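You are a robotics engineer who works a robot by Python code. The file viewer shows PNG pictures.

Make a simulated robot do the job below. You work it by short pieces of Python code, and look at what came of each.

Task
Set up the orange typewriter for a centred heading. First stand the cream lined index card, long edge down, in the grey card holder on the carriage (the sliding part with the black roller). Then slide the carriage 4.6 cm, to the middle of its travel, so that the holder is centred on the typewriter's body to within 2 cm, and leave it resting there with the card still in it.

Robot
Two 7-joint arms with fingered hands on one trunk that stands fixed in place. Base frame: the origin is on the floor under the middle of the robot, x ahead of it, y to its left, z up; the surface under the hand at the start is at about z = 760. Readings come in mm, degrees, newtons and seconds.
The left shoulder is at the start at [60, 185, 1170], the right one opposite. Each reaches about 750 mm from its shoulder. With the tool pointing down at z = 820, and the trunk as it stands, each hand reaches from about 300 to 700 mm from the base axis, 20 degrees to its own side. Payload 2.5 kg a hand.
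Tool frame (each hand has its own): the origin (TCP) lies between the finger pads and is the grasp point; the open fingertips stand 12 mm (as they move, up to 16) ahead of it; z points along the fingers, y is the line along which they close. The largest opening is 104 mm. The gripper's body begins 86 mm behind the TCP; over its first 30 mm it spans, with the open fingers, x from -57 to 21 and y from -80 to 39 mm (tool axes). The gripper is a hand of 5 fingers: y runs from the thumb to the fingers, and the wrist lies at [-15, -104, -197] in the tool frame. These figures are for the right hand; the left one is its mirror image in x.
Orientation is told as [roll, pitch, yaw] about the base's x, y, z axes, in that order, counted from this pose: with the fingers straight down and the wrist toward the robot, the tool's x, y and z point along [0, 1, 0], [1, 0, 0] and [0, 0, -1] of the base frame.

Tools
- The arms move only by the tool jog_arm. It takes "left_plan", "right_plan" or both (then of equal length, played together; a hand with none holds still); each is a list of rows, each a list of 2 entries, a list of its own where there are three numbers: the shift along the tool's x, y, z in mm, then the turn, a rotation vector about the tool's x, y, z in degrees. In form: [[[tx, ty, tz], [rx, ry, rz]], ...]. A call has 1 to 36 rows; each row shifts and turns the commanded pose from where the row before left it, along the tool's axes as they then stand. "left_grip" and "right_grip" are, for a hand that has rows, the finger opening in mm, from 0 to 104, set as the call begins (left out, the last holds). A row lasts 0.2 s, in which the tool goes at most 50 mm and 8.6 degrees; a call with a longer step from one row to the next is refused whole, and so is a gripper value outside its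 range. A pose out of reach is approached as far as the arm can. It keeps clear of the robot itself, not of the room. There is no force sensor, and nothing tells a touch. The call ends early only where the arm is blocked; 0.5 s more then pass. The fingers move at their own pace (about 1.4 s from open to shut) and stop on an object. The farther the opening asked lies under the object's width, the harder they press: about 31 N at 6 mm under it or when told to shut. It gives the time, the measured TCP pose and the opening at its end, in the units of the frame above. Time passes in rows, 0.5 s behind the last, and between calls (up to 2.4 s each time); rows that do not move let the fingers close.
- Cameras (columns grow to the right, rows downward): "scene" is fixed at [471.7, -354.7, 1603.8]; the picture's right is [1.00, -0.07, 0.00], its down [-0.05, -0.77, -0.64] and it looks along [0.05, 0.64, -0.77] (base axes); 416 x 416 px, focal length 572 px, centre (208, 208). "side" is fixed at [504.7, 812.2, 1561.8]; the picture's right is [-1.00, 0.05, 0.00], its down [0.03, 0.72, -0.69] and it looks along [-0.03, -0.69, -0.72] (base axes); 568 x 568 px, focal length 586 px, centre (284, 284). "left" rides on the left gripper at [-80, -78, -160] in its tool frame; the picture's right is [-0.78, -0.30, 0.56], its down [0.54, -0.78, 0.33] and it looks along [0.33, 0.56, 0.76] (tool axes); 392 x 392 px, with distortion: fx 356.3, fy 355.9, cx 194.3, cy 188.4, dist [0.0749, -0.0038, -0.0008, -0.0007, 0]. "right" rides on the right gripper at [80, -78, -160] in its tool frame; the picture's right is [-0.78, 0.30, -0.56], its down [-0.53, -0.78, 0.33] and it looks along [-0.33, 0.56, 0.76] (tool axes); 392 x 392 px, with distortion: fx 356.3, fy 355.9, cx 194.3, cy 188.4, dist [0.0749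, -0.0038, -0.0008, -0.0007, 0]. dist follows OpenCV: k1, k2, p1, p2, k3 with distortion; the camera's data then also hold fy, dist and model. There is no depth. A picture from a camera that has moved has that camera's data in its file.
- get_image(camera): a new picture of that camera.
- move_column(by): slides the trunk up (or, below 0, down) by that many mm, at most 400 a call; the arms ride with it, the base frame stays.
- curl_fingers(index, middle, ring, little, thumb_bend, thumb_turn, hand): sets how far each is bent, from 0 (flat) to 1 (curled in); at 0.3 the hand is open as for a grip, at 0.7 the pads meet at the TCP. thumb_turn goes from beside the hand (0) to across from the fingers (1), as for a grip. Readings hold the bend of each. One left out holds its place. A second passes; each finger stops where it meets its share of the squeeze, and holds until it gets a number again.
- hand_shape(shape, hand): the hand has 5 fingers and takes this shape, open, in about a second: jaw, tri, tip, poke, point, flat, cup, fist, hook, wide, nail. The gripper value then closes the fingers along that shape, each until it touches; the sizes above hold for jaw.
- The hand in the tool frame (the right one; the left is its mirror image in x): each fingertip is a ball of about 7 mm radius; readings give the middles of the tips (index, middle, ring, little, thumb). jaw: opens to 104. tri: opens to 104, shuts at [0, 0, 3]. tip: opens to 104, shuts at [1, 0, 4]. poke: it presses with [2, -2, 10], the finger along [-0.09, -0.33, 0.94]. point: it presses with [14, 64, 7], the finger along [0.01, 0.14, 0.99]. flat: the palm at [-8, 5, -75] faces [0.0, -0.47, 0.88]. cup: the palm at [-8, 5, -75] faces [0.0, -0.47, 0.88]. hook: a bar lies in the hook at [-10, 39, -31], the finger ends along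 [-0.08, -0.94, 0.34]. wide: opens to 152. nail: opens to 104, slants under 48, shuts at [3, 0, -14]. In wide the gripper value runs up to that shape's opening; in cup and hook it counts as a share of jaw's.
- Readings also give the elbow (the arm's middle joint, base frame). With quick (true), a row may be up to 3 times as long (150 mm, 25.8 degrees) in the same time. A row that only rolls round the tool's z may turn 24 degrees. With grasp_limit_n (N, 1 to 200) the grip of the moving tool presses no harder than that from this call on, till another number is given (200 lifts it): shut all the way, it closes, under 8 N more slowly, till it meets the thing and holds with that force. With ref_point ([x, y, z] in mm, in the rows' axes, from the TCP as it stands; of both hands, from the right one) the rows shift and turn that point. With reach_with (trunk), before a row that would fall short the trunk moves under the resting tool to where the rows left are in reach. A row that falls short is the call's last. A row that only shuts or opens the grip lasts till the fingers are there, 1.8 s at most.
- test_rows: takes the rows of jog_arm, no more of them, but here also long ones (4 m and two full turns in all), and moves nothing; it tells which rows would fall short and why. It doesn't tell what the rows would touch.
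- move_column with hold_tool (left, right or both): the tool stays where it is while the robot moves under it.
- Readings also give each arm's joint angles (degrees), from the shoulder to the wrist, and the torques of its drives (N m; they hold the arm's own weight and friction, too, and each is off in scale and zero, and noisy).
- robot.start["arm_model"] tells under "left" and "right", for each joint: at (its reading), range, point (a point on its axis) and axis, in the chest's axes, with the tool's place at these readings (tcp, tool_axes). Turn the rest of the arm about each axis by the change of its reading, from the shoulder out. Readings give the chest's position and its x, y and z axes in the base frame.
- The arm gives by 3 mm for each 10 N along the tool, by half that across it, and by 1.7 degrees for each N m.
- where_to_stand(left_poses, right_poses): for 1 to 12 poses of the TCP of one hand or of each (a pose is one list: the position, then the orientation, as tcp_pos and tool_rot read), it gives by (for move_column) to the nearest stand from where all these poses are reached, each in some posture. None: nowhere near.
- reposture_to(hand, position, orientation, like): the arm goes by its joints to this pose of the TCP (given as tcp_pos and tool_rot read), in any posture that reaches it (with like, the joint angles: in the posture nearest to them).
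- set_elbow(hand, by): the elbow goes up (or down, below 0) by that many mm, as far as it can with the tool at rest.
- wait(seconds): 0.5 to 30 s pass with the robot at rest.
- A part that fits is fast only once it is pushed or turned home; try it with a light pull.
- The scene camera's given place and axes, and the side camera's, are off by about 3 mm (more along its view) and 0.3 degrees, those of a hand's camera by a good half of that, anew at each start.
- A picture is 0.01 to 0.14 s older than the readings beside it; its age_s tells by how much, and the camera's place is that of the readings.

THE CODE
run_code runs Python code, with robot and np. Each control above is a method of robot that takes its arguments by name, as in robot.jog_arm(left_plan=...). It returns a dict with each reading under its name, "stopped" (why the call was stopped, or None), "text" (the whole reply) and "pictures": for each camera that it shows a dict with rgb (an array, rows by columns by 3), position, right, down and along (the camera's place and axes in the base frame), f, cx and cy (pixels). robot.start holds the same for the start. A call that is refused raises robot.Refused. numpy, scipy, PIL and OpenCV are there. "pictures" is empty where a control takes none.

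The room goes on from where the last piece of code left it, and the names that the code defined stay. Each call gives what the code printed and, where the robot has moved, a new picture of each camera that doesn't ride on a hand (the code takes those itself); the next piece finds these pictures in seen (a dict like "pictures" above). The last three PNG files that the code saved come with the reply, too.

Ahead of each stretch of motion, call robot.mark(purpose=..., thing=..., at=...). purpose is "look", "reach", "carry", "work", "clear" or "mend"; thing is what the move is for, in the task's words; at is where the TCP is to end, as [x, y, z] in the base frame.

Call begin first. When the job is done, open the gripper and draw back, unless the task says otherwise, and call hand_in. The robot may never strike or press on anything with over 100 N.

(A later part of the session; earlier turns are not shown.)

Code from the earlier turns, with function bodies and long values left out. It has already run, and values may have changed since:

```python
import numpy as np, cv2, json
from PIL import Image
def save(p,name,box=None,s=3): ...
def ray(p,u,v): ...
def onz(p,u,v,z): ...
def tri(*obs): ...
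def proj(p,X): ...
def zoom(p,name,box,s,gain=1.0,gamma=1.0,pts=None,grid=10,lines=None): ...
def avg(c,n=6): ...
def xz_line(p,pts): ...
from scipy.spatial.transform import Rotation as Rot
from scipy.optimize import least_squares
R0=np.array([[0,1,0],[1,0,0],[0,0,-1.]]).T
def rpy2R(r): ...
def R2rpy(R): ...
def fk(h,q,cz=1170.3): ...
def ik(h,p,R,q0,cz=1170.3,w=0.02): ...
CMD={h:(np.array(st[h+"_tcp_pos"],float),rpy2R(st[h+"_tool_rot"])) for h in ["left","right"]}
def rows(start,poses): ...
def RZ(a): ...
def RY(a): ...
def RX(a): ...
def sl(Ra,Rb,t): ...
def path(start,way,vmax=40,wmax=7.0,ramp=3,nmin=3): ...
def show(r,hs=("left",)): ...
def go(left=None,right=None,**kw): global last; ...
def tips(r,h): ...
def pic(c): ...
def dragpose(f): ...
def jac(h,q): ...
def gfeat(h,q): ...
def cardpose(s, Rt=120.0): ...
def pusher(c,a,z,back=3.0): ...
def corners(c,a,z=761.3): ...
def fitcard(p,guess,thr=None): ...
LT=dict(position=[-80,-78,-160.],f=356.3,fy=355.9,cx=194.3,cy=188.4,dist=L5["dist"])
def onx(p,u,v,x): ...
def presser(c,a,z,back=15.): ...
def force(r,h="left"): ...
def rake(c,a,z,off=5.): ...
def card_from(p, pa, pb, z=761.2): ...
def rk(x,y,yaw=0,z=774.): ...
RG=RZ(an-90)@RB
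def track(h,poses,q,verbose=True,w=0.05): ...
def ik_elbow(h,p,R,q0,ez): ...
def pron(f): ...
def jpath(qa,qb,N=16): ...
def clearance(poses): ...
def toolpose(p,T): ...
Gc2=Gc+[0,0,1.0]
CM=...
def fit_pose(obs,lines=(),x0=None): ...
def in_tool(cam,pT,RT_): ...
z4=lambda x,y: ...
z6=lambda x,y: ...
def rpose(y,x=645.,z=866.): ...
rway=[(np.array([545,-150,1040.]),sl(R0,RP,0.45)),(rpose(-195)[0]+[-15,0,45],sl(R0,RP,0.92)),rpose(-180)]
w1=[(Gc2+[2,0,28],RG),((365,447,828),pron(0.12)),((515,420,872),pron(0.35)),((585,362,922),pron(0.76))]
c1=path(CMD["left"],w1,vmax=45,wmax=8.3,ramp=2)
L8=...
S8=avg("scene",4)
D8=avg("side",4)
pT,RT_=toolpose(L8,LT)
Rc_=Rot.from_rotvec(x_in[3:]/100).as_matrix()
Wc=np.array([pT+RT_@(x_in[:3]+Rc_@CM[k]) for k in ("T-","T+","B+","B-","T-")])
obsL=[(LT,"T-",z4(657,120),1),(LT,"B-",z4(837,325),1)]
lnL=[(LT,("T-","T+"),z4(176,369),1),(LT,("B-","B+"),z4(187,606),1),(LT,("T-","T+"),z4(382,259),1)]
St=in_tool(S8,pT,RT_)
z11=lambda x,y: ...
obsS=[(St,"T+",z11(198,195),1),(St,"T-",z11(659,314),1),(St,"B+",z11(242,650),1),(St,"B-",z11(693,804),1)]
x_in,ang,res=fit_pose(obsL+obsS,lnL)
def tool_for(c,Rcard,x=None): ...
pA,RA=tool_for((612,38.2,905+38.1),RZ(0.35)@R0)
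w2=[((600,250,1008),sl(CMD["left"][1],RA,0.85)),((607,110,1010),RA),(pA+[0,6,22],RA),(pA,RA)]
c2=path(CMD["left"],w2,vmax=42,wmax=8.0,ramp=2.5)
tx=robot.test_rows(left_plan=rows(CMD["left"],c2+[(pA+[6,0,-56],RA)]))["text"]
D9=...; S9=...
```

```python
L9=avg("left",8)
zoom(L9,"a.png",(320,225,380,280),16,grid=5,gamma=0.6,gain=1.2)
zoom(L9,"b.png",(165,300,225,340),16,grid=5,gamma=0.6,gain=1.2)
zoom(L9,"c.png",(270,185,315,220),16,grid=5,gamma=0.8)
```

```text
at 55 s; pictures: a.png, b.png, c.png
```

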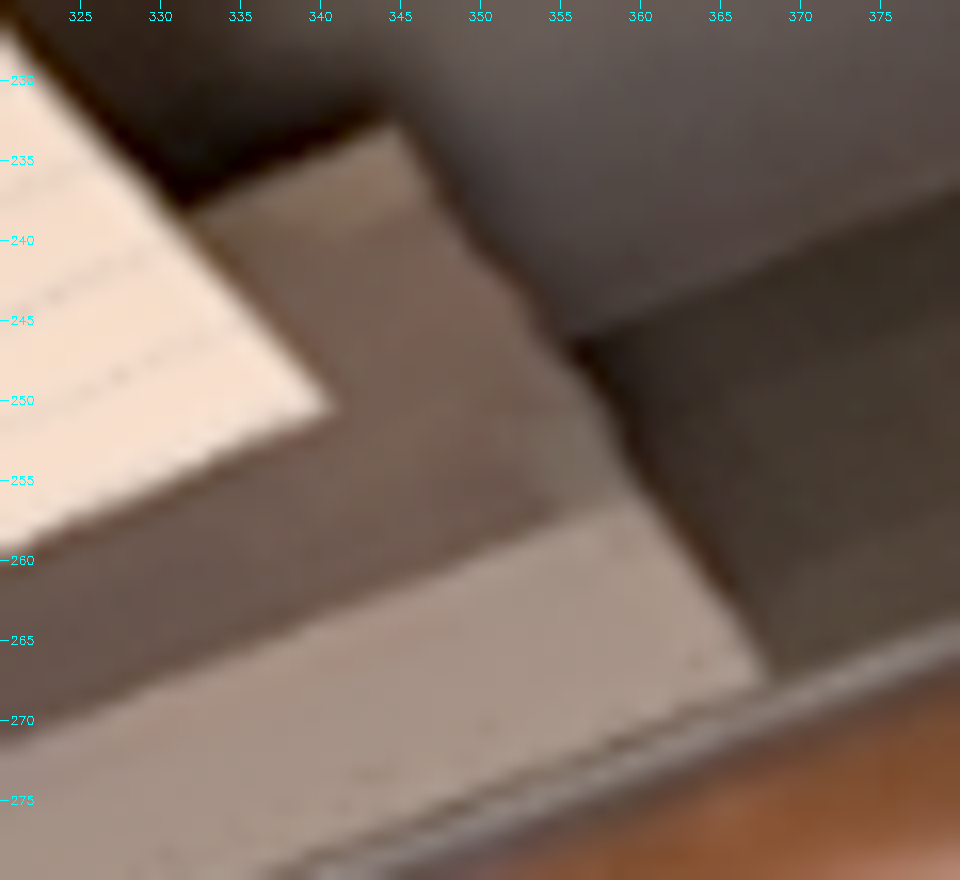

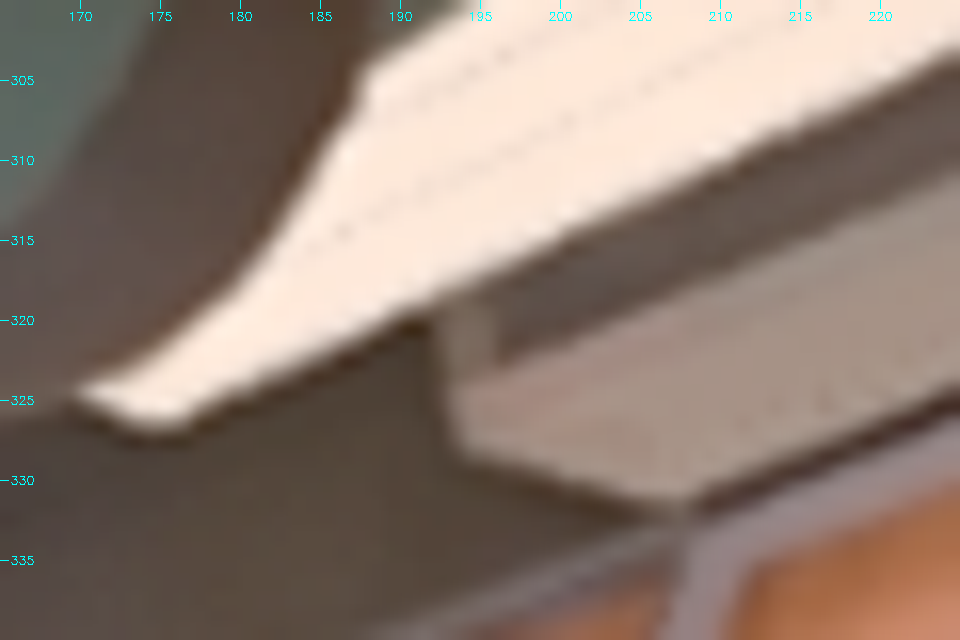

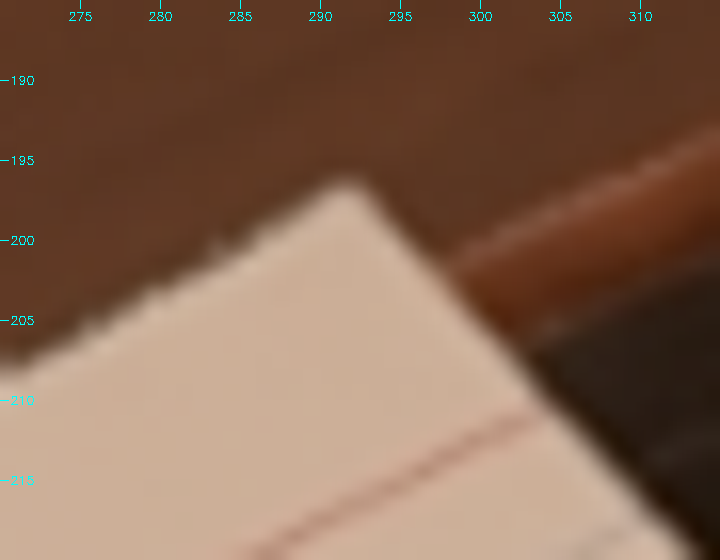

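```python
def hpt(h,a,b,c):
    # a: depth key, b: side key, c: height key
    x,y,z,yaw,g,t,Lh,te,hl,hb=h
    X={"ff":-g/2-t,"fc":-g/2-t/2,"fr":-g/2,"m":0,"bf":g/2,"bc":g/2+t/2,"br":g/2+t}[a]
    Y={"Ro":-Lh/2,"Rc":-Lh/2+te/2,"Ri":-Lh/2+te,"Li":Lh/2-te,"Lc":Lh/2-te/2,"Lo":Lh/2}[b]
    Z={"base":-hl,"lip":0,"top":hb}[c]
    return np.array([x,y,z])+RZ(yaw)@np.array([X,Y,Z])
HS=[(("br","Ro","top"),(306.4,359.2)),(("bf","Ro","top"),(303.9,359.7)),(("bc","Lo","top"),(287.2,270)),(("bf","Lc","lip"),(284.8,281.2)),(("fc","Lo","lip"),(280.8,280.6)),(("bf","Rc","lip"),(300.8,367)),(("ff","Ro","base"),(294.2,374.2))]
HD=[(("bc","Ro","top"),(199,204.3)),(("bc","Lo","top"),(194.2,257.8)),(("m","Rc","lip"),(202.3,216.5)),(("m","Lc","lip"),(198.5,268.7)),(("fc","Lo","base"),(201.4,277.7))]
def linres(cam,A,B,px):
    q=proj(cam,[A*(1-t)+B*t for t in np.linspace(-0.1,1.1,25)]);i=min(int(np.argmin(np.linalg.norm(q-px,axis=1))),23);d=q[i+1]-q[i];d/=np.linalg.norm(d);e=np.array(px)-q[i];return d[0]*e[1]-d[1]*e[0]
def joint(Lc,HL,CL,CS,CSl,CD,CDl,c0):
    def unpack(v): return v[:10],v[10:13],Rot.from_rotvec(v[13:16]/100).as_matrix()@R0,v[16:19],v[19:22]
    def f(v):
        h,c,Rc,bs,bd=unpack(v);res=[]
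        cp=lambda k,s=0:c+Rc@(CM[k]+[0,0.5*s,0])
        for k,px in HL: res+=list((proj(Lc,hpt(h,*k))[0]-px)/0.6)
        for k,px in HS: res+=list((proj(S9,hpt(h,*k)+bs)[0]-px)/0.5)
        for k,px in HD: res+=list((proj(D9,hpt(h,*k)+bd)[0]-px)/0.5)
        for k,s,px in CL: res+=list((proj(Lc,cp(k,s))[0]-px)/0.4)
        for k,px in CS: res+=list((proj(S9,cp(k)+bs)[0]-px)/0.5)
        for k,px in CD: res+=list((proj(D9,cp(k)+bd)[0]-px)/0.6)
        for a,b,s,px in CSl: res.append(linres(S9,cp(a,s)+bs,cp(b,s)+bs,px)/0.4)
        for a,b,s,px in CDl: res.append(linres(D9,cp(a,s)+bd,cp(b,s)+bd,px)/0.4)
        res+=list(bs/4)+list(bd/4)
        return np.array(res)
    v0=np.r_[617.5,38,866,0,5,2.5,139,2,21,26,c0,0,0,0,np.zeros(6)]
    s=least_squares(f,v0);sd=np.sqrt(np.diag(np.linalg.inv(s.jac.T@s.jac)))
    h,c,Rc,bs,bd=unpack(s.x);print("holder",h,"\n sd",sd[:10]);print("card",c,np.degrees(s.x[13:16]/100),"sd",sd[10:13],np.degrees(sd[13:16]/100));print("bias",bs,bd,"rms",np.sqrt(np.mean(s.fun**2)).round(2));print(s.fun)
    for k in CM: print(k,RZ(-h[3])@(c+Rc@CM[k]-h[:3]))
    return h,c,Rc,bs,bd
HL=[(("br","Ro","top"),(344.5,232.2)),(("bf","Ro","top"),(346.8,237.3)),(("fr","Ri","lip"),(355.3,257)),(("bf","Ro","lip"),(356,248)),(("ff","Ro","base"),(368.3,267.7)),(("ff","Lo","lip"),(193.7,328.3)),(("fr","Li","lip"),(196.3,323.3)),(("ff","Lo","base"),(207,332))]
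CL=[("T-",1,(291.8,195.8)),("B-",-1,(341.2,250.6)),("B+",-1,(175,327.2))]
h,cW,RcW,bs,bd=joint(L9,HL,CL,[("T-",(305.1,321.7)),("B-",(295.4,351.7))],[("T-","T+",1,(288.8,255.4)),("B-","B+",-1,(283.1,290.7))],[("T+",(196.4,214.7))],[("B-","B+",-1,(204.9,200)),("T+","B+",1,(199.6,232.2))],[612,38,943])
def hlines(h,b=0):
    out=[]
    for a1,a2,top in (("ff","fr","lip"),("bf","br","top")):
        out.append(np.array([hpt(h,*k)+b for k in [(a1,"Ro",top),(a1,"Lo",top),(a2,"Lo",top),(a2,"Ro",top),(a1,"Ro",top),(a1,"Ro","base"),(a1,"Lo","base"),(a1,"Lo",top)]]))
    return out
cl_=lambda c,R,b=0:[np.array([c+R@CM[k]+b for k in ("T-","T+","B+","B-","T-")])]
zoom(L9,"a.png",(160,185,392,350),4.5,gamma=0.7,lines=hlines(h)+cl_(cW,RcW))
zoom(D9,"b.png",(185,175,220,285),10,gamma=0.8,lines=hlines(h,bd)+cl_(cW,RcW,bd))
```

```text
holder [619.9  36.6 870.5   0.2   4.5   3.  139.8   3.1  20.4  26.2] 
 sd [0.4 0.3 1.  0.1 0.4 0.3 0.6 0.3 0.7 0.6]
card [610.4  36.7 946.2] [-0.8  1.2  1.3] sd [0.4 0.2 0.7] [0.2 0.2 0.2]
bias [-1.3 -2.1  2.4] [-3.8  3.2 -3.5] rms 0.67
[ 0.1  0.5 -0.1 -1.3 -0.2 -0.2  0.9  2.1  0.3 -0.6  0.1  0.4 -0.2  0.2
 -0.1  0.3 -0.5 -0.2 -0.  -0.8  0.8  1.   0.3 -0.2  0.1 -0.2  0.7 -0.6
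 -0.1  0.6 -1.1  0.5  0.   0.4 -0.7 -0.5 -0.6 -0.4  0.5 -0.2 -0.1 -0.3
 -0.6  0.1  0.4 -0.4 -1.7  1.   0.6 -0.4  1.  -0.  -1.3  1.3  0.4  0.1
 -0.3 -0.5  0.6 -0.9  0.8 -0.9]
T- [ -7.5 -62.8 114.7]
T+ [ -9.9  64.2 112.8]
B- [ -9.  -63.9  38.5]
B+ [-11.4  63.   36.6]
at 55 s; pictures: a.png, b.png
```

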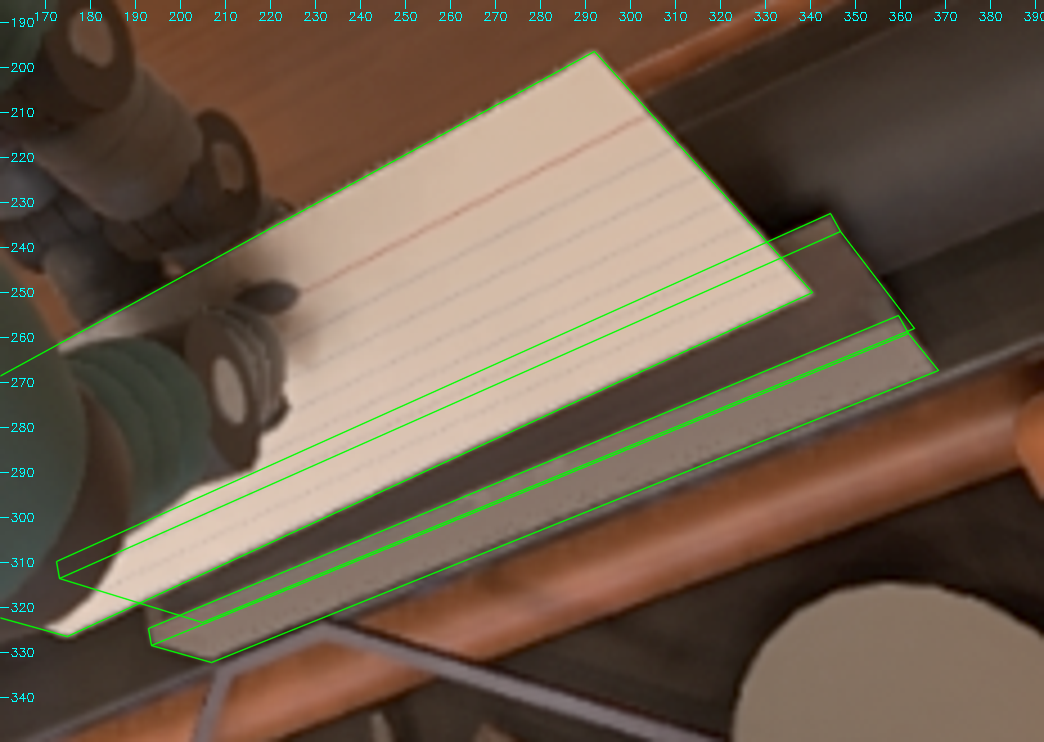

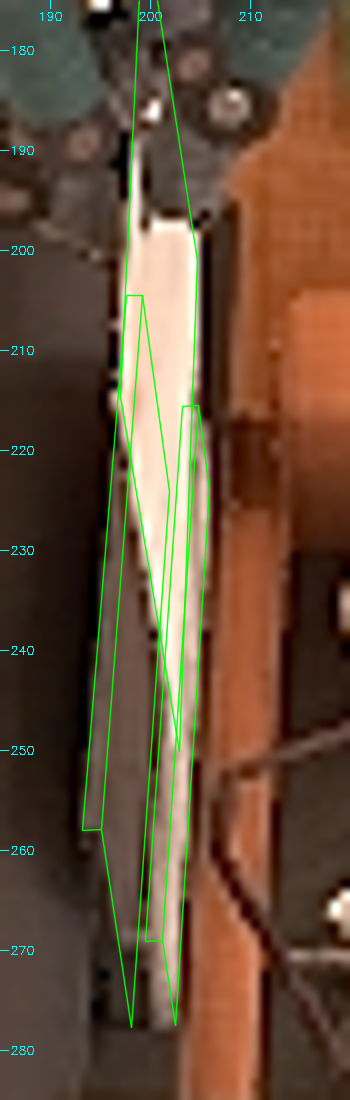

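```python
base_cmd=(CMD["left"][0].copy(),CMD["left"][1].copy())
def cardcmd(X,Y,Zb,f=1.0):
    Rd=RZ(h[3])@R0;Rn=sl(RcW,Rd,f);dR=Rn@RcW.T
    c=h[:3]+RZ(h[3])@np.array([X,Y,Zb+38.1])
    return c+dR@(base_cmd[0]-cW),dR@base_cmd[1]
ps=[cardcmd(-8.5,0,35,0.3),cardcmd(-6,0,29,0.7),cardcmd(-3.8,0,21),cardcmd(-1.8,0,14),cardcmd(-0.6,0,9),cardcmd(-0.2,0,7)]
r=go(left=ps)
L10=avg("left",8);S9=avg("scene",4);D9=avg("side",4)
zoom(L10,"a.png",(280,185,392,280),9,grid=5,gamma=0.65,gain=1.1)
zoom(L10,"b.png",(150,295,215,345),15,grid=5,gamma=0.65,gain=1.1)
a=Image.new("RGB",(1100,1150));zoom(S9,"t1.png",(265,265,325,380),10,gamma=0.8);zoom(D9,"t2.png",(180,175,225,290),10,gamma=0.8)
a.paste(Image.open("t1.png"),(0,0));a.paste(Image.open("t2.png"),(620,0));import os;os.remove("t1.png");os.remove("t2.png");a.save("c.png")
```

```text
t 57.5 stopped None chest [6.2, -0.5, 1170.2]
left tcp [622.3, 32.4, 941.9] [-1.5, -7.0, 2.8] w 0.1 | cmd [622.8  32.2 941.4] [-1.5 -6.9  2.6]
  tips [[-8.5, 2.6, 4.1], [7.8, 4.0, 2.8], [25.3, -4.3, -65.2], [37.2, -6.5, -70.7], [-1.2, -8.1, 2.5]] bend [0.7, 0.71, 1.0, 1.0, 0.69, 1.0]
  q [100.8, 12.5, -118.6, 71.2, 62.5, -50.1, 80.8] tau [13.49, 0.49, 3.58, -2.61, -0.63, 0.25, 0.01] elbow [325.8, 226.2, 1209.6]
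at 58 s; pictures: scene, side, a.png, b.png, c.png
```

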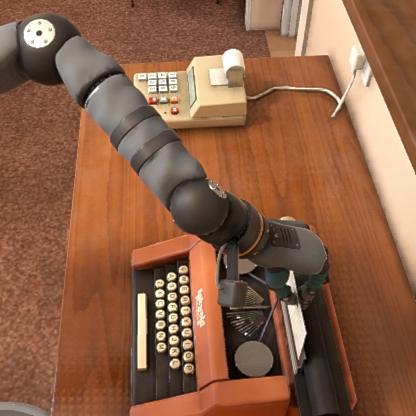

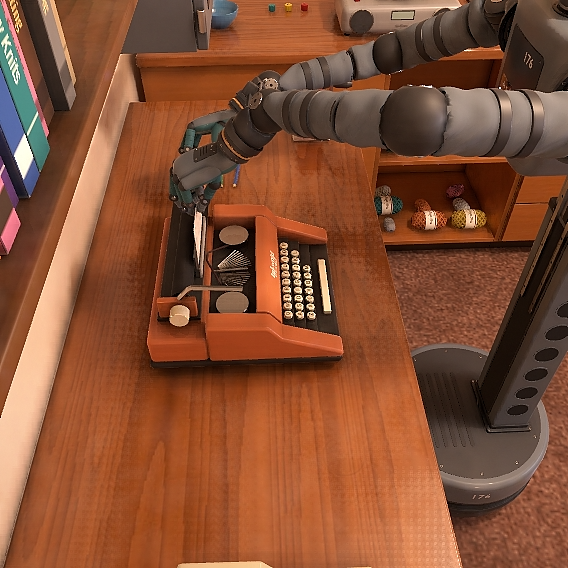

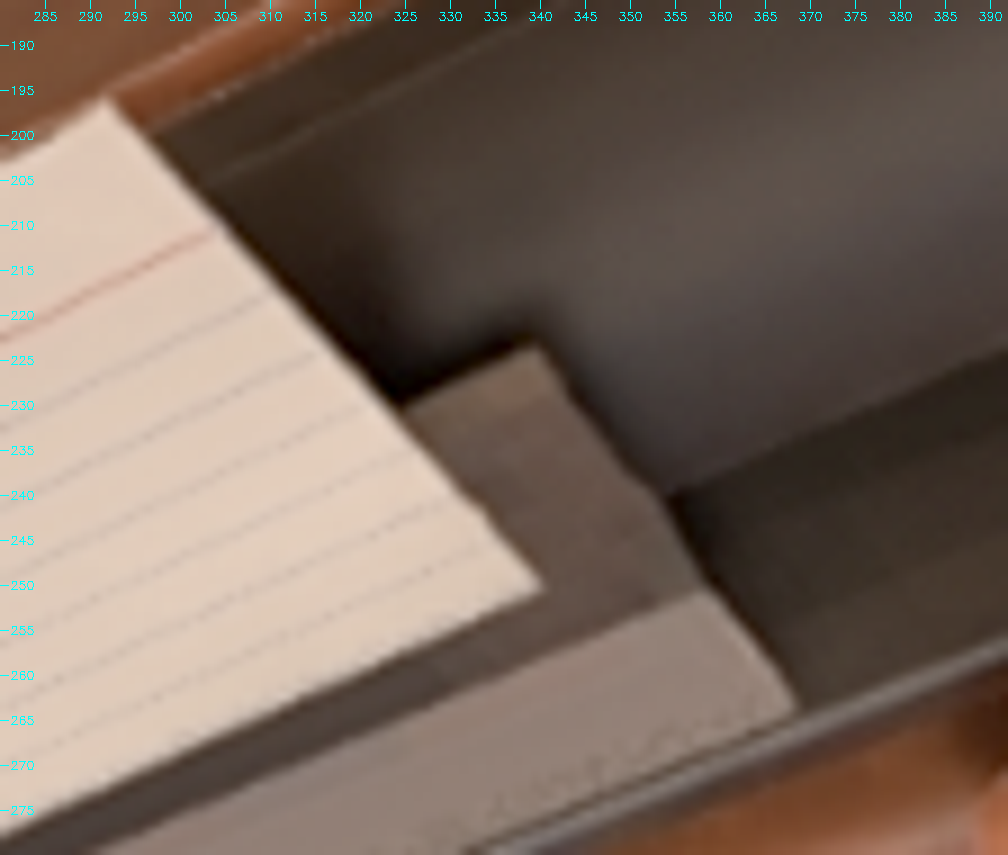

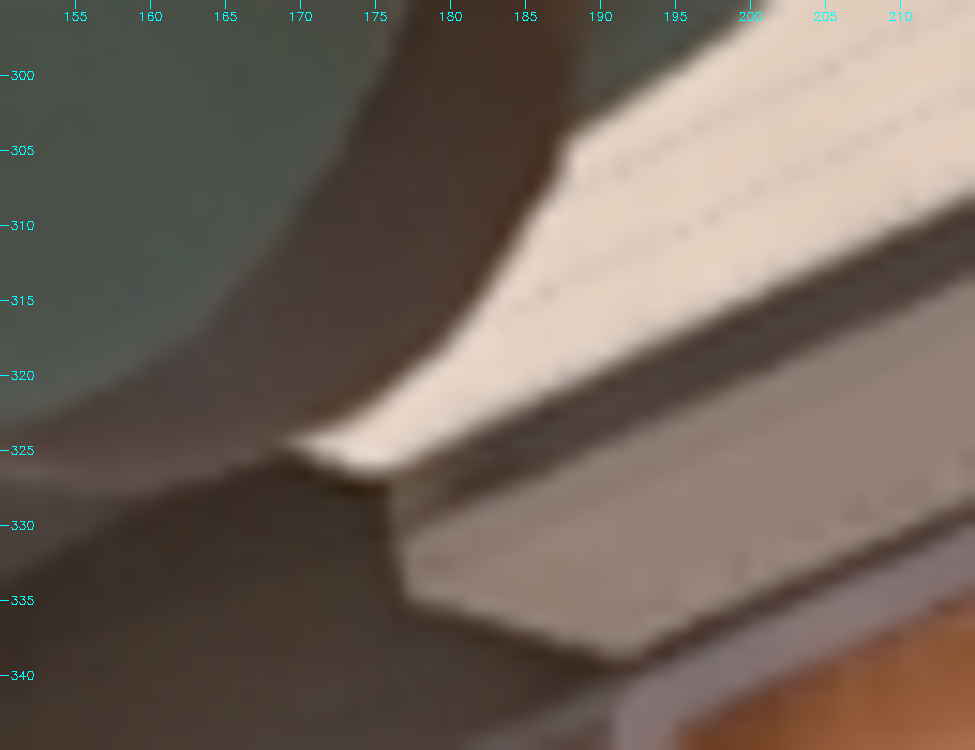

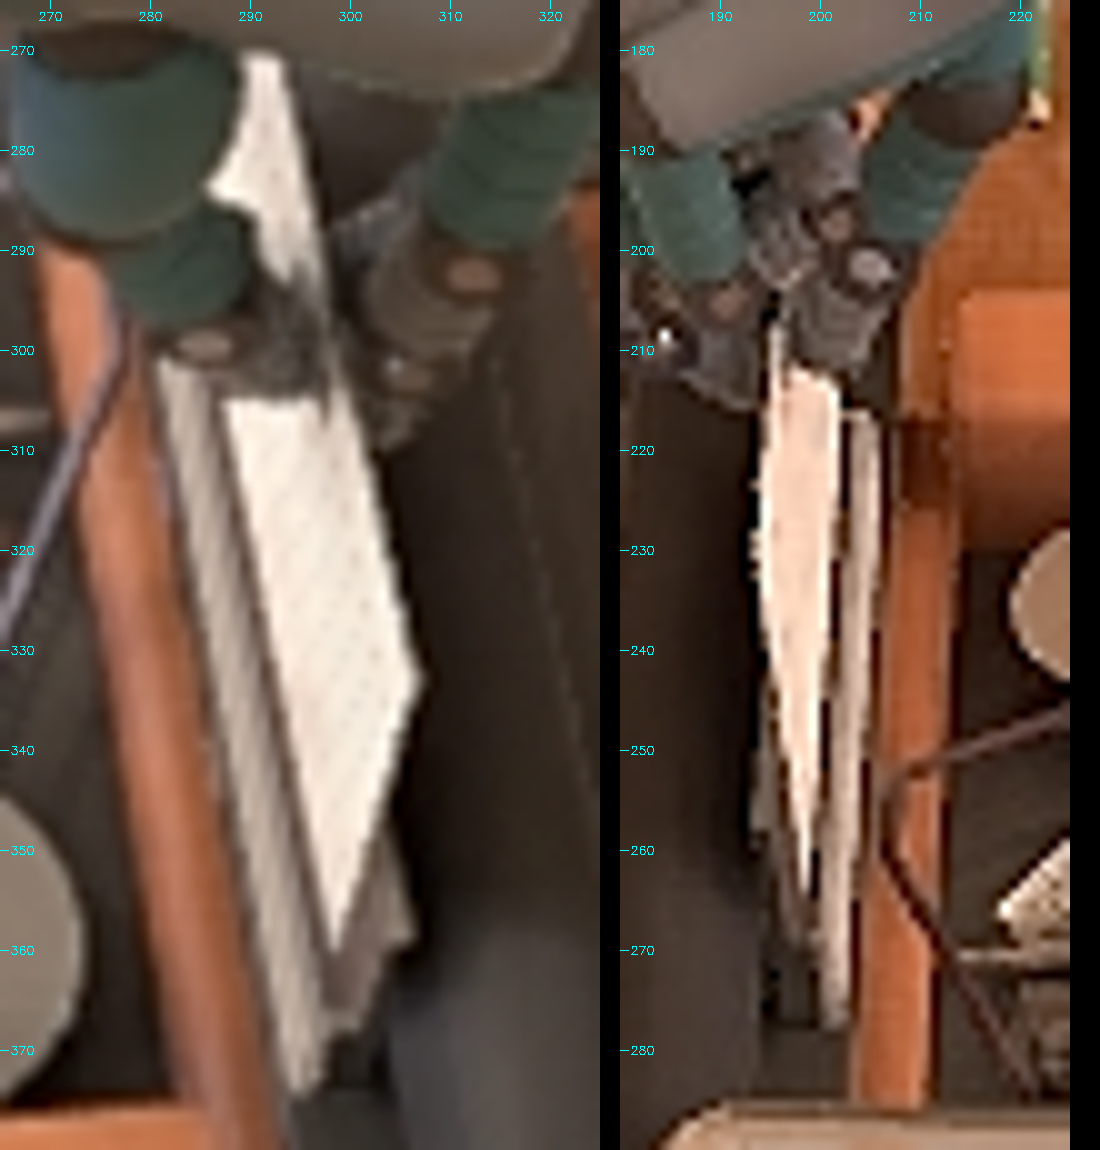

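```python
HL=[(("br","Ro","top"),(339.2,222.6)),(("bf","Ro","top"),(342.2,228)),(("fr","Ro","lip"),(357.7,250)),(("ff","Ro","base"),(368.8,264)),(("ff","Lo","lip"),(177.3,335)),(("fr","Li","lip"),(179.8,329.5)),(("ff","Lo","base"),(191.7,339.3))]
CL=[("T-",1,(291.7,195.7)),("B-",-1,(340.8,250.5)),("B+",-1,(175,326.9))]
h,cW,RcW,bs,bd=joint(L10,HL,CL,[("T-",(307.3,333)),("B-",(298.7,361.2))],[("T-","T+",1,(293,271)),("B-","B+",-1,(287.2,305.5))],[("B+",(198.6,265.3))],[("B-","B+",-1,(202,215)),("T+","B+",1,(196,247))],[620,37,916])
```

```text
holder [618.3  37.4 870.    0.1   3.9   3.3 139.9   3.2  19.   27.2] 
 sd [0.4 0.4 0.9 0.1 0.5 0.3 0.6 0.6 0.7 0.7]
card [617.4  39.3 914.6] [ 0.3 -0.1  0.6] sd [0.4 0.2 0.7] [0.2 0.2 0.2]
bias [-0.2 -3.6  3.6] [-2.6  3.4 -2.9] rms 0.68
[-0.1  0.6 -0.6 -0.3  0.9 -0.7  0.  -0.3 -0.4  0.8 -0.1 -0.3  0.3  0.
 -0.7 -0.1 -0.7 -0.8  0.8  0.4 -0.1  0.2  0.3  0.  -0.1  0.1 -0.2  0.4
 -0.5  0.2  0.2  0.3 -0.2  0.1 -0.4  0.4  0.3 -0.6 -0.2 -0.3 -0.4  0.1
  0.9  0.7 -2.2  1.9  0.2 -1.7  0.3 -0.8 -0.9 -1.5  0.4 -0.2 -0.  -0.9
  0.9 -0.6  0.8 -0.7]
T- [ -0.4 -61.8  82.5]
T+ [-1.6 65.2 83.1]
B- [ -0.3 -61.4   6.3]
B+ [-1.5 65.6  6.9]
at 58 s; pictures: none, as the robot has not moved
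```

```python
base_cmd=(CMD["left"][0].copy(),CMD["left"][1].copy())
ps=[cardcmd(-0.2,0.8,5.5,0.6),cardcmd(0.3,0.2,4),cardcmd(0.3,0.2,1.5),cardcmd(0.3,0.2,-1.5),cardcmd(0.2,0.2,-4.5),cardcmd(0.1,0.2,-6)]
r=go(left=ps)
L11=avg("left",4);S9=avg("scene",3);D9=avg("side",3)
zoom(L11,"a.png",(150,180,392,360),4.4,grid=20,gamma=0.65,gain=1.1,pts=None)
a=Image.new("RGB",(1100,1150));zoom(S9,"t1.png",(265,265,325,380),10,gamma=0.8);zoom(D9,"t2.png",(180,175,225,290),10,gamma=0.8)
a.paste(Image.open("t1.png"),(0,0));a.paste(Image.open("t2.png"),(620,0));os.remove("t1.png");os.remove("t2.png");a.save("c.png")
```

```text
t 59.0 stopped None chest [6.2, -0.5, 1170.2]
left tcp [621.2, 30.7, 928.5] [-1.8, -6.8, 2.4] w 0.1 | cmd [623.8  30.6 928.9] [-1.7 -6.8  2.1]
  tips [[-8.5, 2.6, 4.1], [7.8, 4.0, 2.8], [25.3, -4.3, -65.2], [37.2, -6.5, -70.7], [-1.2, -8.1, 2.5]] bend [0.7, 0.71, 1.0, 1.0, 0.69, 1.0]
  q [98.9, 12.3, -118.6, 70.1, 61.3, -48.8, 81.0] tau [13.05, -0.07, 3.54, -2.73, -0.66, 0.25, 0.09] elbow [325.3, 223.7, 1203.9]
at 59 s; pictures: scene, side, a.png, c.png
```

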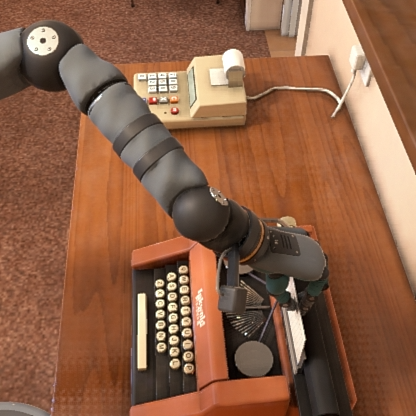

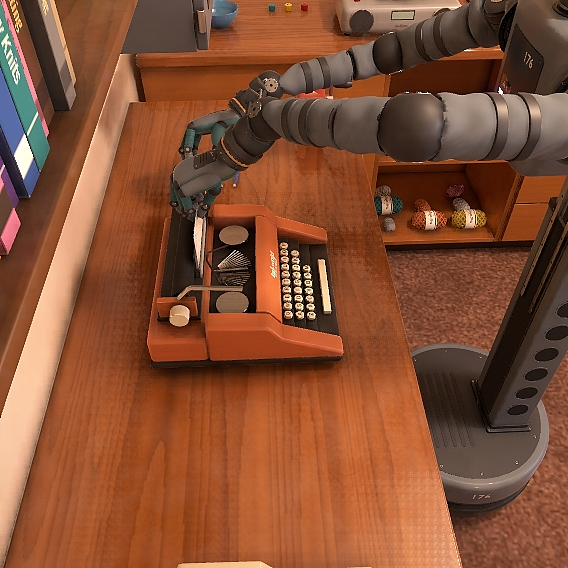

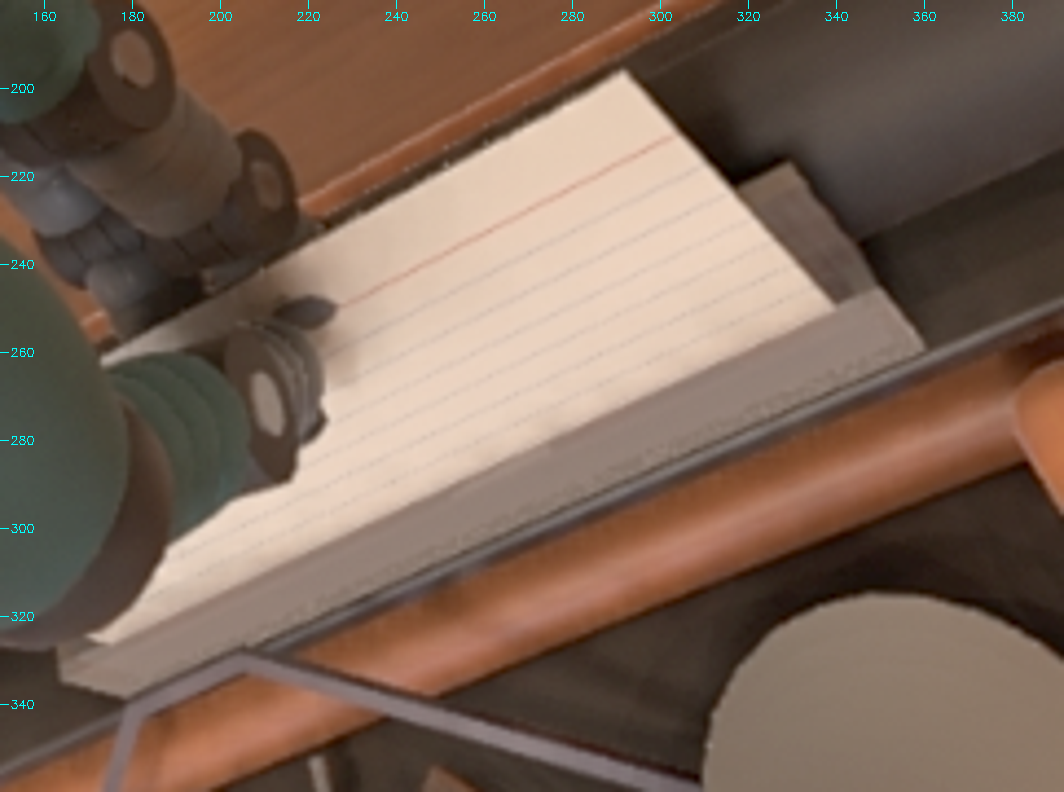

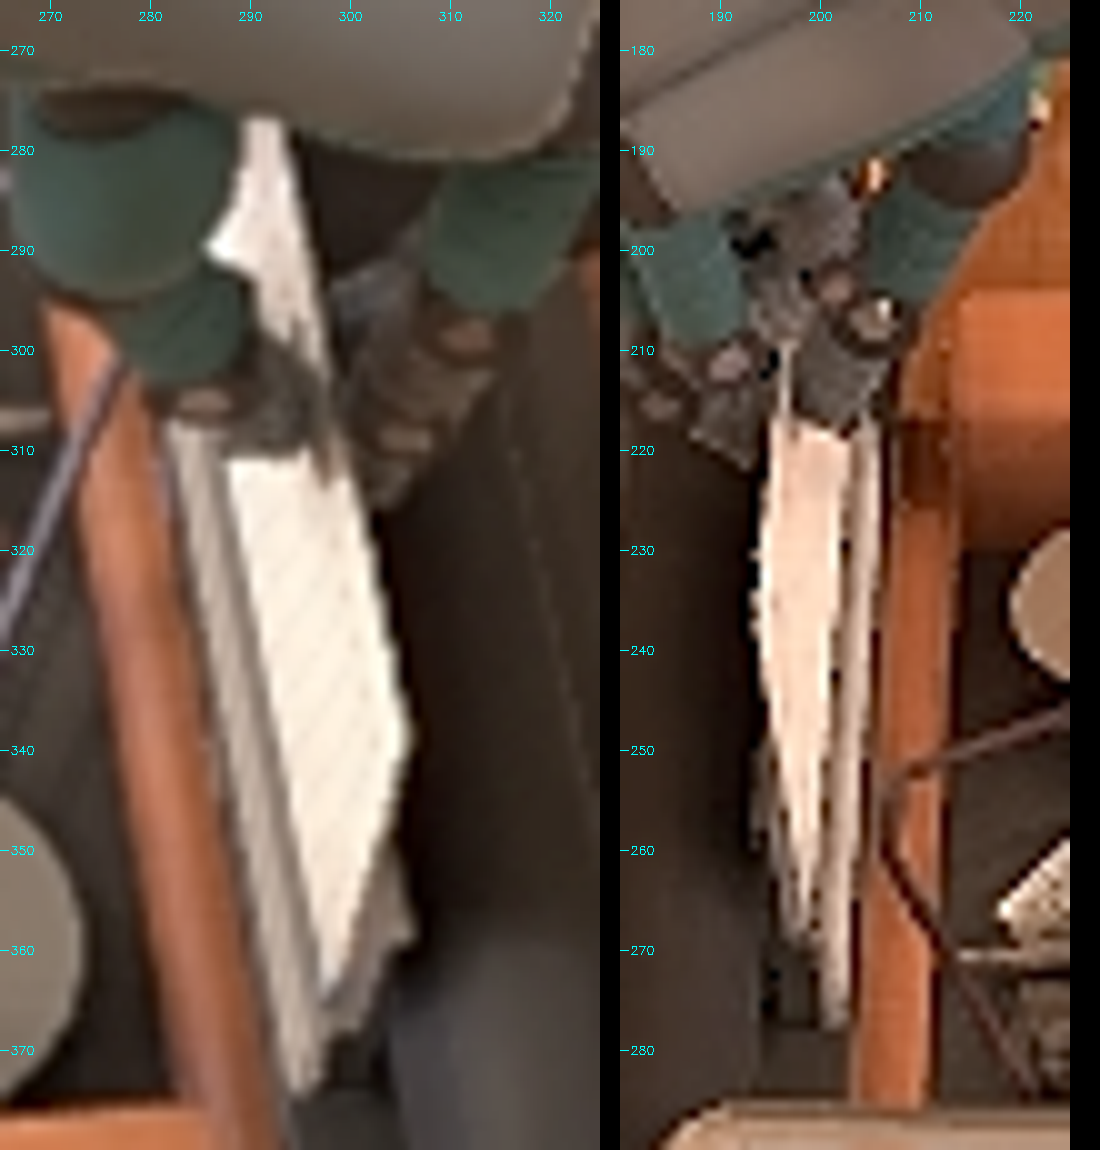

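```python
r=go(left=[cardcmd(0.2,0.2,-9),cardcmd(0.4,0.2,-13),cardcmd(0.5,0.2,-16),cardcmd(0.5,0.2,-17)])
L12=avg("left",4)
zoom(L12,"a.png",(140,180,392,360),4.4,grid=20,gamma=0.65,gain=1.1)
```

```text
t 60.2 stopped None chest [6.1, -1.7, 1171.0]
left tcp [621.5, 29.9, 918.7] [-1.8, -6.8, 2.3] w 0.1 | cmd [624.2  30.6 917.9] [-1.7 -6.8  2.1]
  tips [[-8.5, 2.6, 4.1], [7.8, 4.0, 2.8], [25.3, -4.3, -65.2], [37.2, -6.5, -70.7], [-1.2, -8.1, 2.5]] bend [0.7, 0.71, 1.0, 1.0, 0.69, 1.0]
  q [95.8, 12.7, -116.0, 69.3, 58.1, -49.5, 80.6] tau [12.87, 0.73, 3.68, -2.1, -0.68, 0.24, 0.06] elbow [326.1, 226.0, 1189.1]
at 60 s; pictures: scene, side, a.png
```

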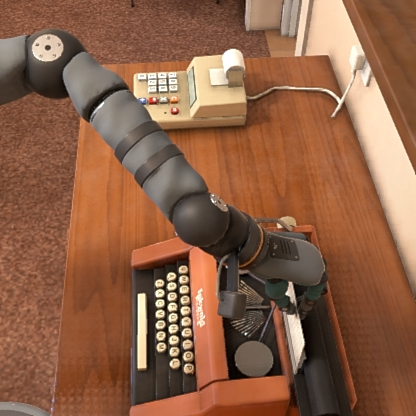

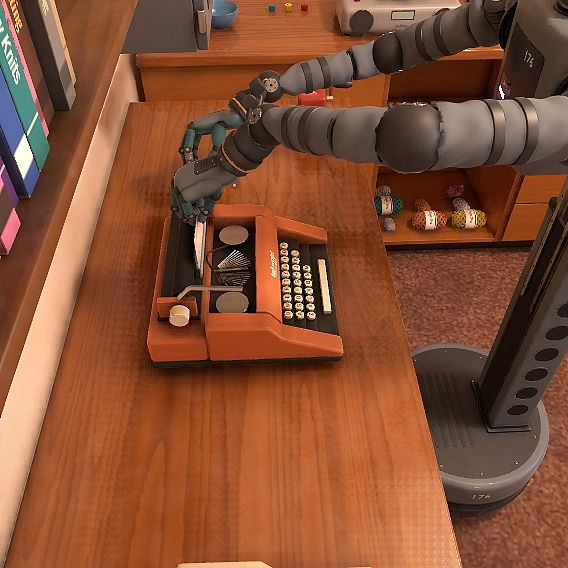

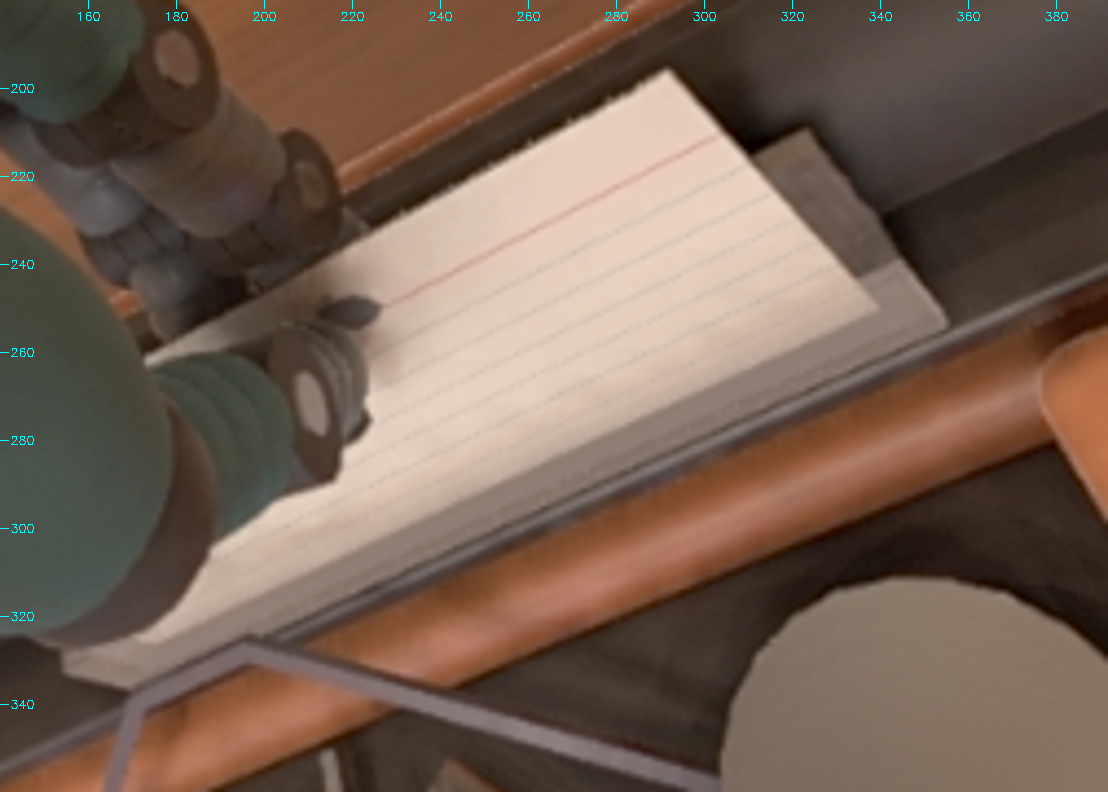

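```python
L12=avg("left",8);S12=avg("scene",6);D12=avg("side",6)
a=Image.new("RGB",(1120,1120))
zoom(L12,"t1.png",(300,200,370,270),8,grid=10,gamma=0.65,gain=1.1);a.paste(Image.open("t1.png"),(0,0))
zoom(L11,"t1.png",(300,200,370,270),8,grid=10,gamma=0.65,gain=1.1);a.paste(Image.open("t1.png"),(560,0))
zoom(L12,"t1.png",(145,285,215,355),8,grid=10,gamma=0.65,gain=1.1);a.paste(Image.open("t1.png"),(0,560))
zoom(L11,"t1.png",(145,285,215,355),8,grid=10,gamma=0.65,gain=1.1);a.paste(Image.open("t1.png"),(560,560));a.save("a.png")
a=Image.new("RGB",(1100,1150));zoom(S12,"t1.png",(265,270,325,385),10,gamma=0.8);zoom(D12,"t2.png",(180,175,225,290),10,gamma=0.8)
a.paste(Image.open("t1.png"),(0,0));a.paste(Image.open("t2.png"),(620,0));os.remove("t1.png");os.remove("t2.png");a.save("c.png")
```

```text
at 60 s; pictures: a.png, c.png
```

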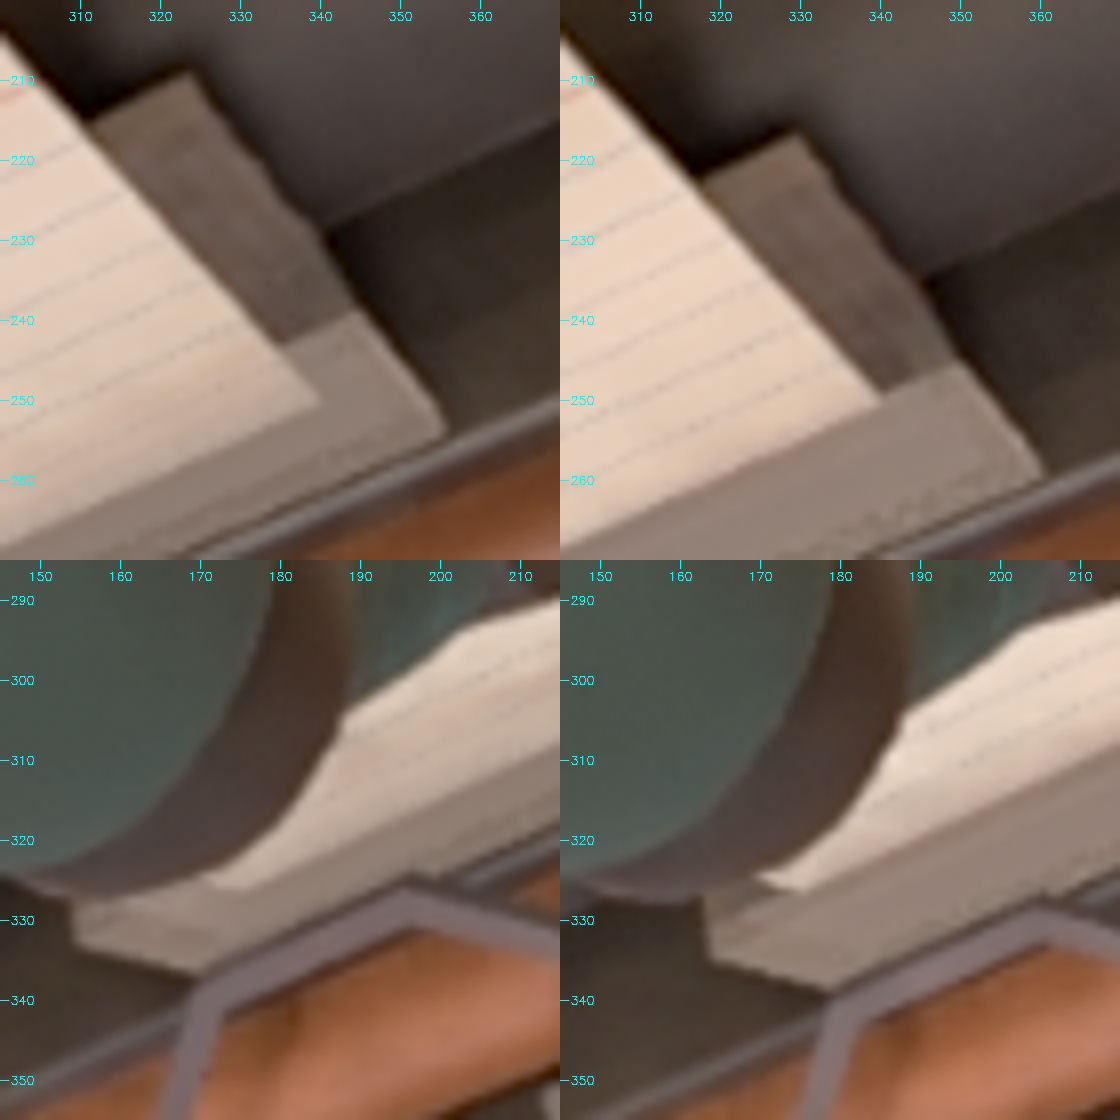

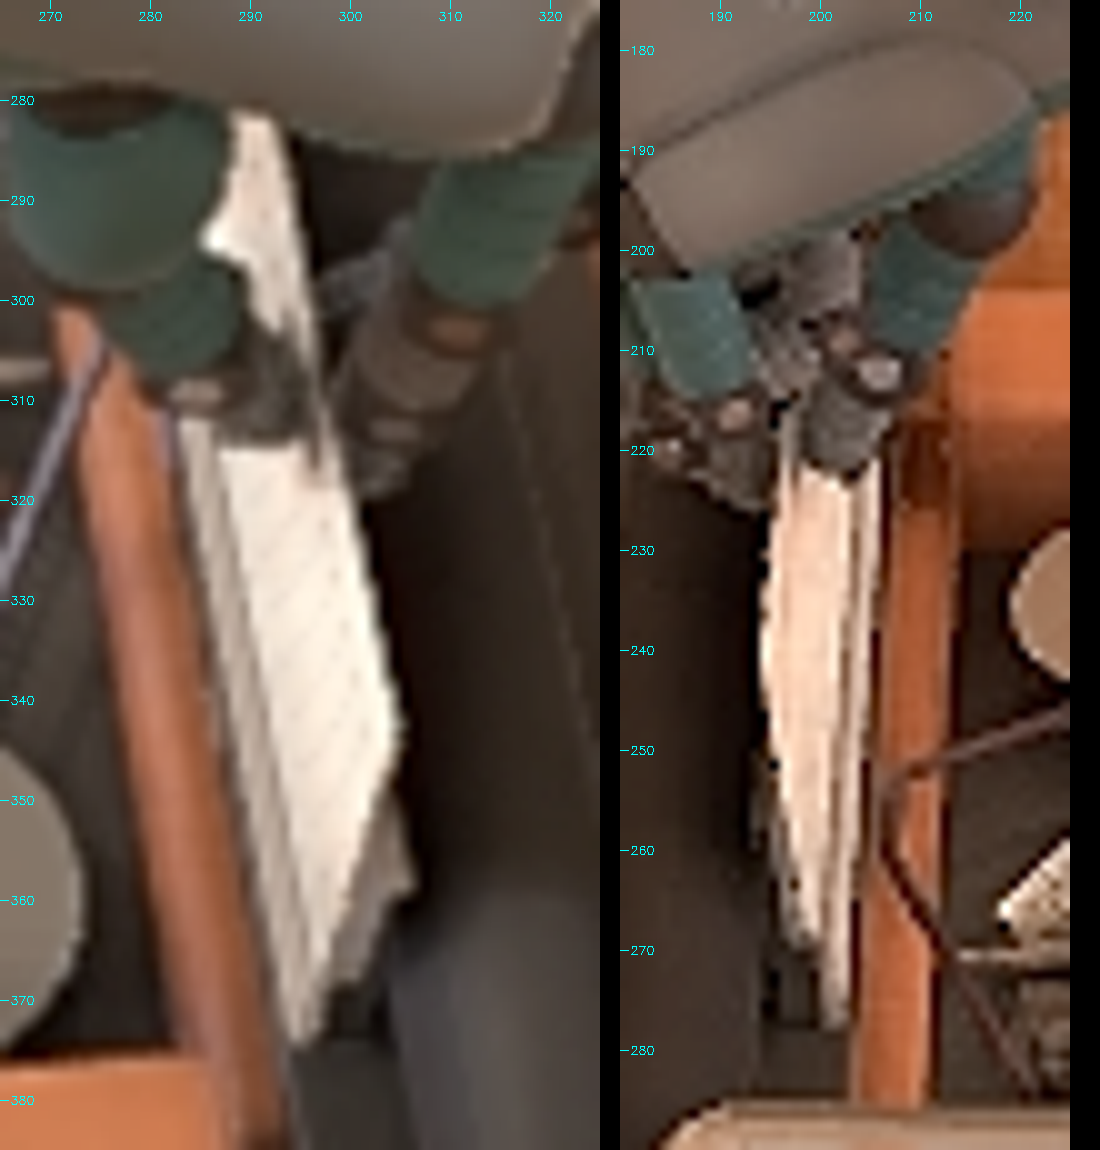

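```python
S9,D9=S12,D12
HL=[(("br","Ro","top"),(323.8,208.7)),(("fr","Ro","lip"),(344.3,238.7)),(("ff","Ro","base"),(355.8,253.8)),(("ff","Lo","lip"),(154.5,333)),(("ff","Lo","base"),(169.7,337.2))]
CL=[("T-",1,(291.8,195.4)),("B-",-1,(340.3,250.4)),("B+",-1,(174.6,326.6))]
h2,cW2,RcW2,_,_=joint(L12,HL,CL,[("T-",(305.6,343))],[("T-","T+",1,(291.8,282)),("T-","B-",0,(299.3,360)),("B-","B+",-1,(286.6,315.5))],[("T+",(193.8,240.5))],[("B-","B+",-1,(203,228)),("T+","B+",1,(196,258))],[620,37,892])
zoom(L12,"a.png",(140,180,392,360),4.4,grid=20,gamma=0.65,gain=1.1,lines=hlines(h2))
for f in np.linspace(0,1,11):
    p=cW2+RcW2@np.array([-35,0,38.1-30*f]);q=proj(L12,p)[0];print(round(30*f),"mm above the bottom edge:",L12["rgb"][int(q[1]),int(q[0])])
```

```text
holder [620.   37.7 869.1  -0.    4.4   2.9 140.7   3.7  18.2  27.3] 
 sd [0.4 0.4 0.9 0.1 0.6 0.4 0.6 1.1 0.7 0.7]
card [620.1  37.6 890.9] [ 0.3  0.1 -0. ] sd [0.4 0.2 0.7] [0.2 0.2 0.2]
bias [-1.4 -2.2  1.4] [-3.9  2.4 -2.7] rms 0.77
[-0.7  0.2  0.8 -0.4  0.2 -1.  -0.6  0.7  1.   0.2 -1.4  0.  -0.8 -0.7
  0.7  0.3  0.1  0.2  0.  -0.2 -0.2 -0.2 -0.3 -0.1 -0.7 -0.  -0.3  0.6
 -0.3  0.1 -0.8  0.6 -0.2 -0.9 -0.4 -0.2 -0.4  0.3  0.6  0.4 -2.7  1.2
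  0.6 -0.4 -2.2  0.5 -1.4 -0.1  1.3 -0.4 -0.5  0.3 -1.   0.6 -0.7]
T- [  0.2 -63.8  59.6]
T+ [ 0.2 63.2 60.2]
B- [  0.  -63.4 -16.6]
B+ [  0.1  63.6 -16. ]
0 mm above the bottom edge: [132 110  98]
3 mm above the bottom edge: [154 126 109]
6 mm above the bottom edge: [166 137 118]
9 mm above the bottom edge: [166 137 118]
12 mm above the bottom edge: [175 146 123]
15 mm above the bottom edge: [182 153 131]
18 mm above the bottom edge: [178 152 134]
21 mm above the bottom edge: [190 160 139]
24 mm above the bottom edge: [192 164 144]
27 mm above the bottom edge: [193 165 145]
30 mm above the bottom edge: [194 164 142]
at 60 s; pictures: a.png
```

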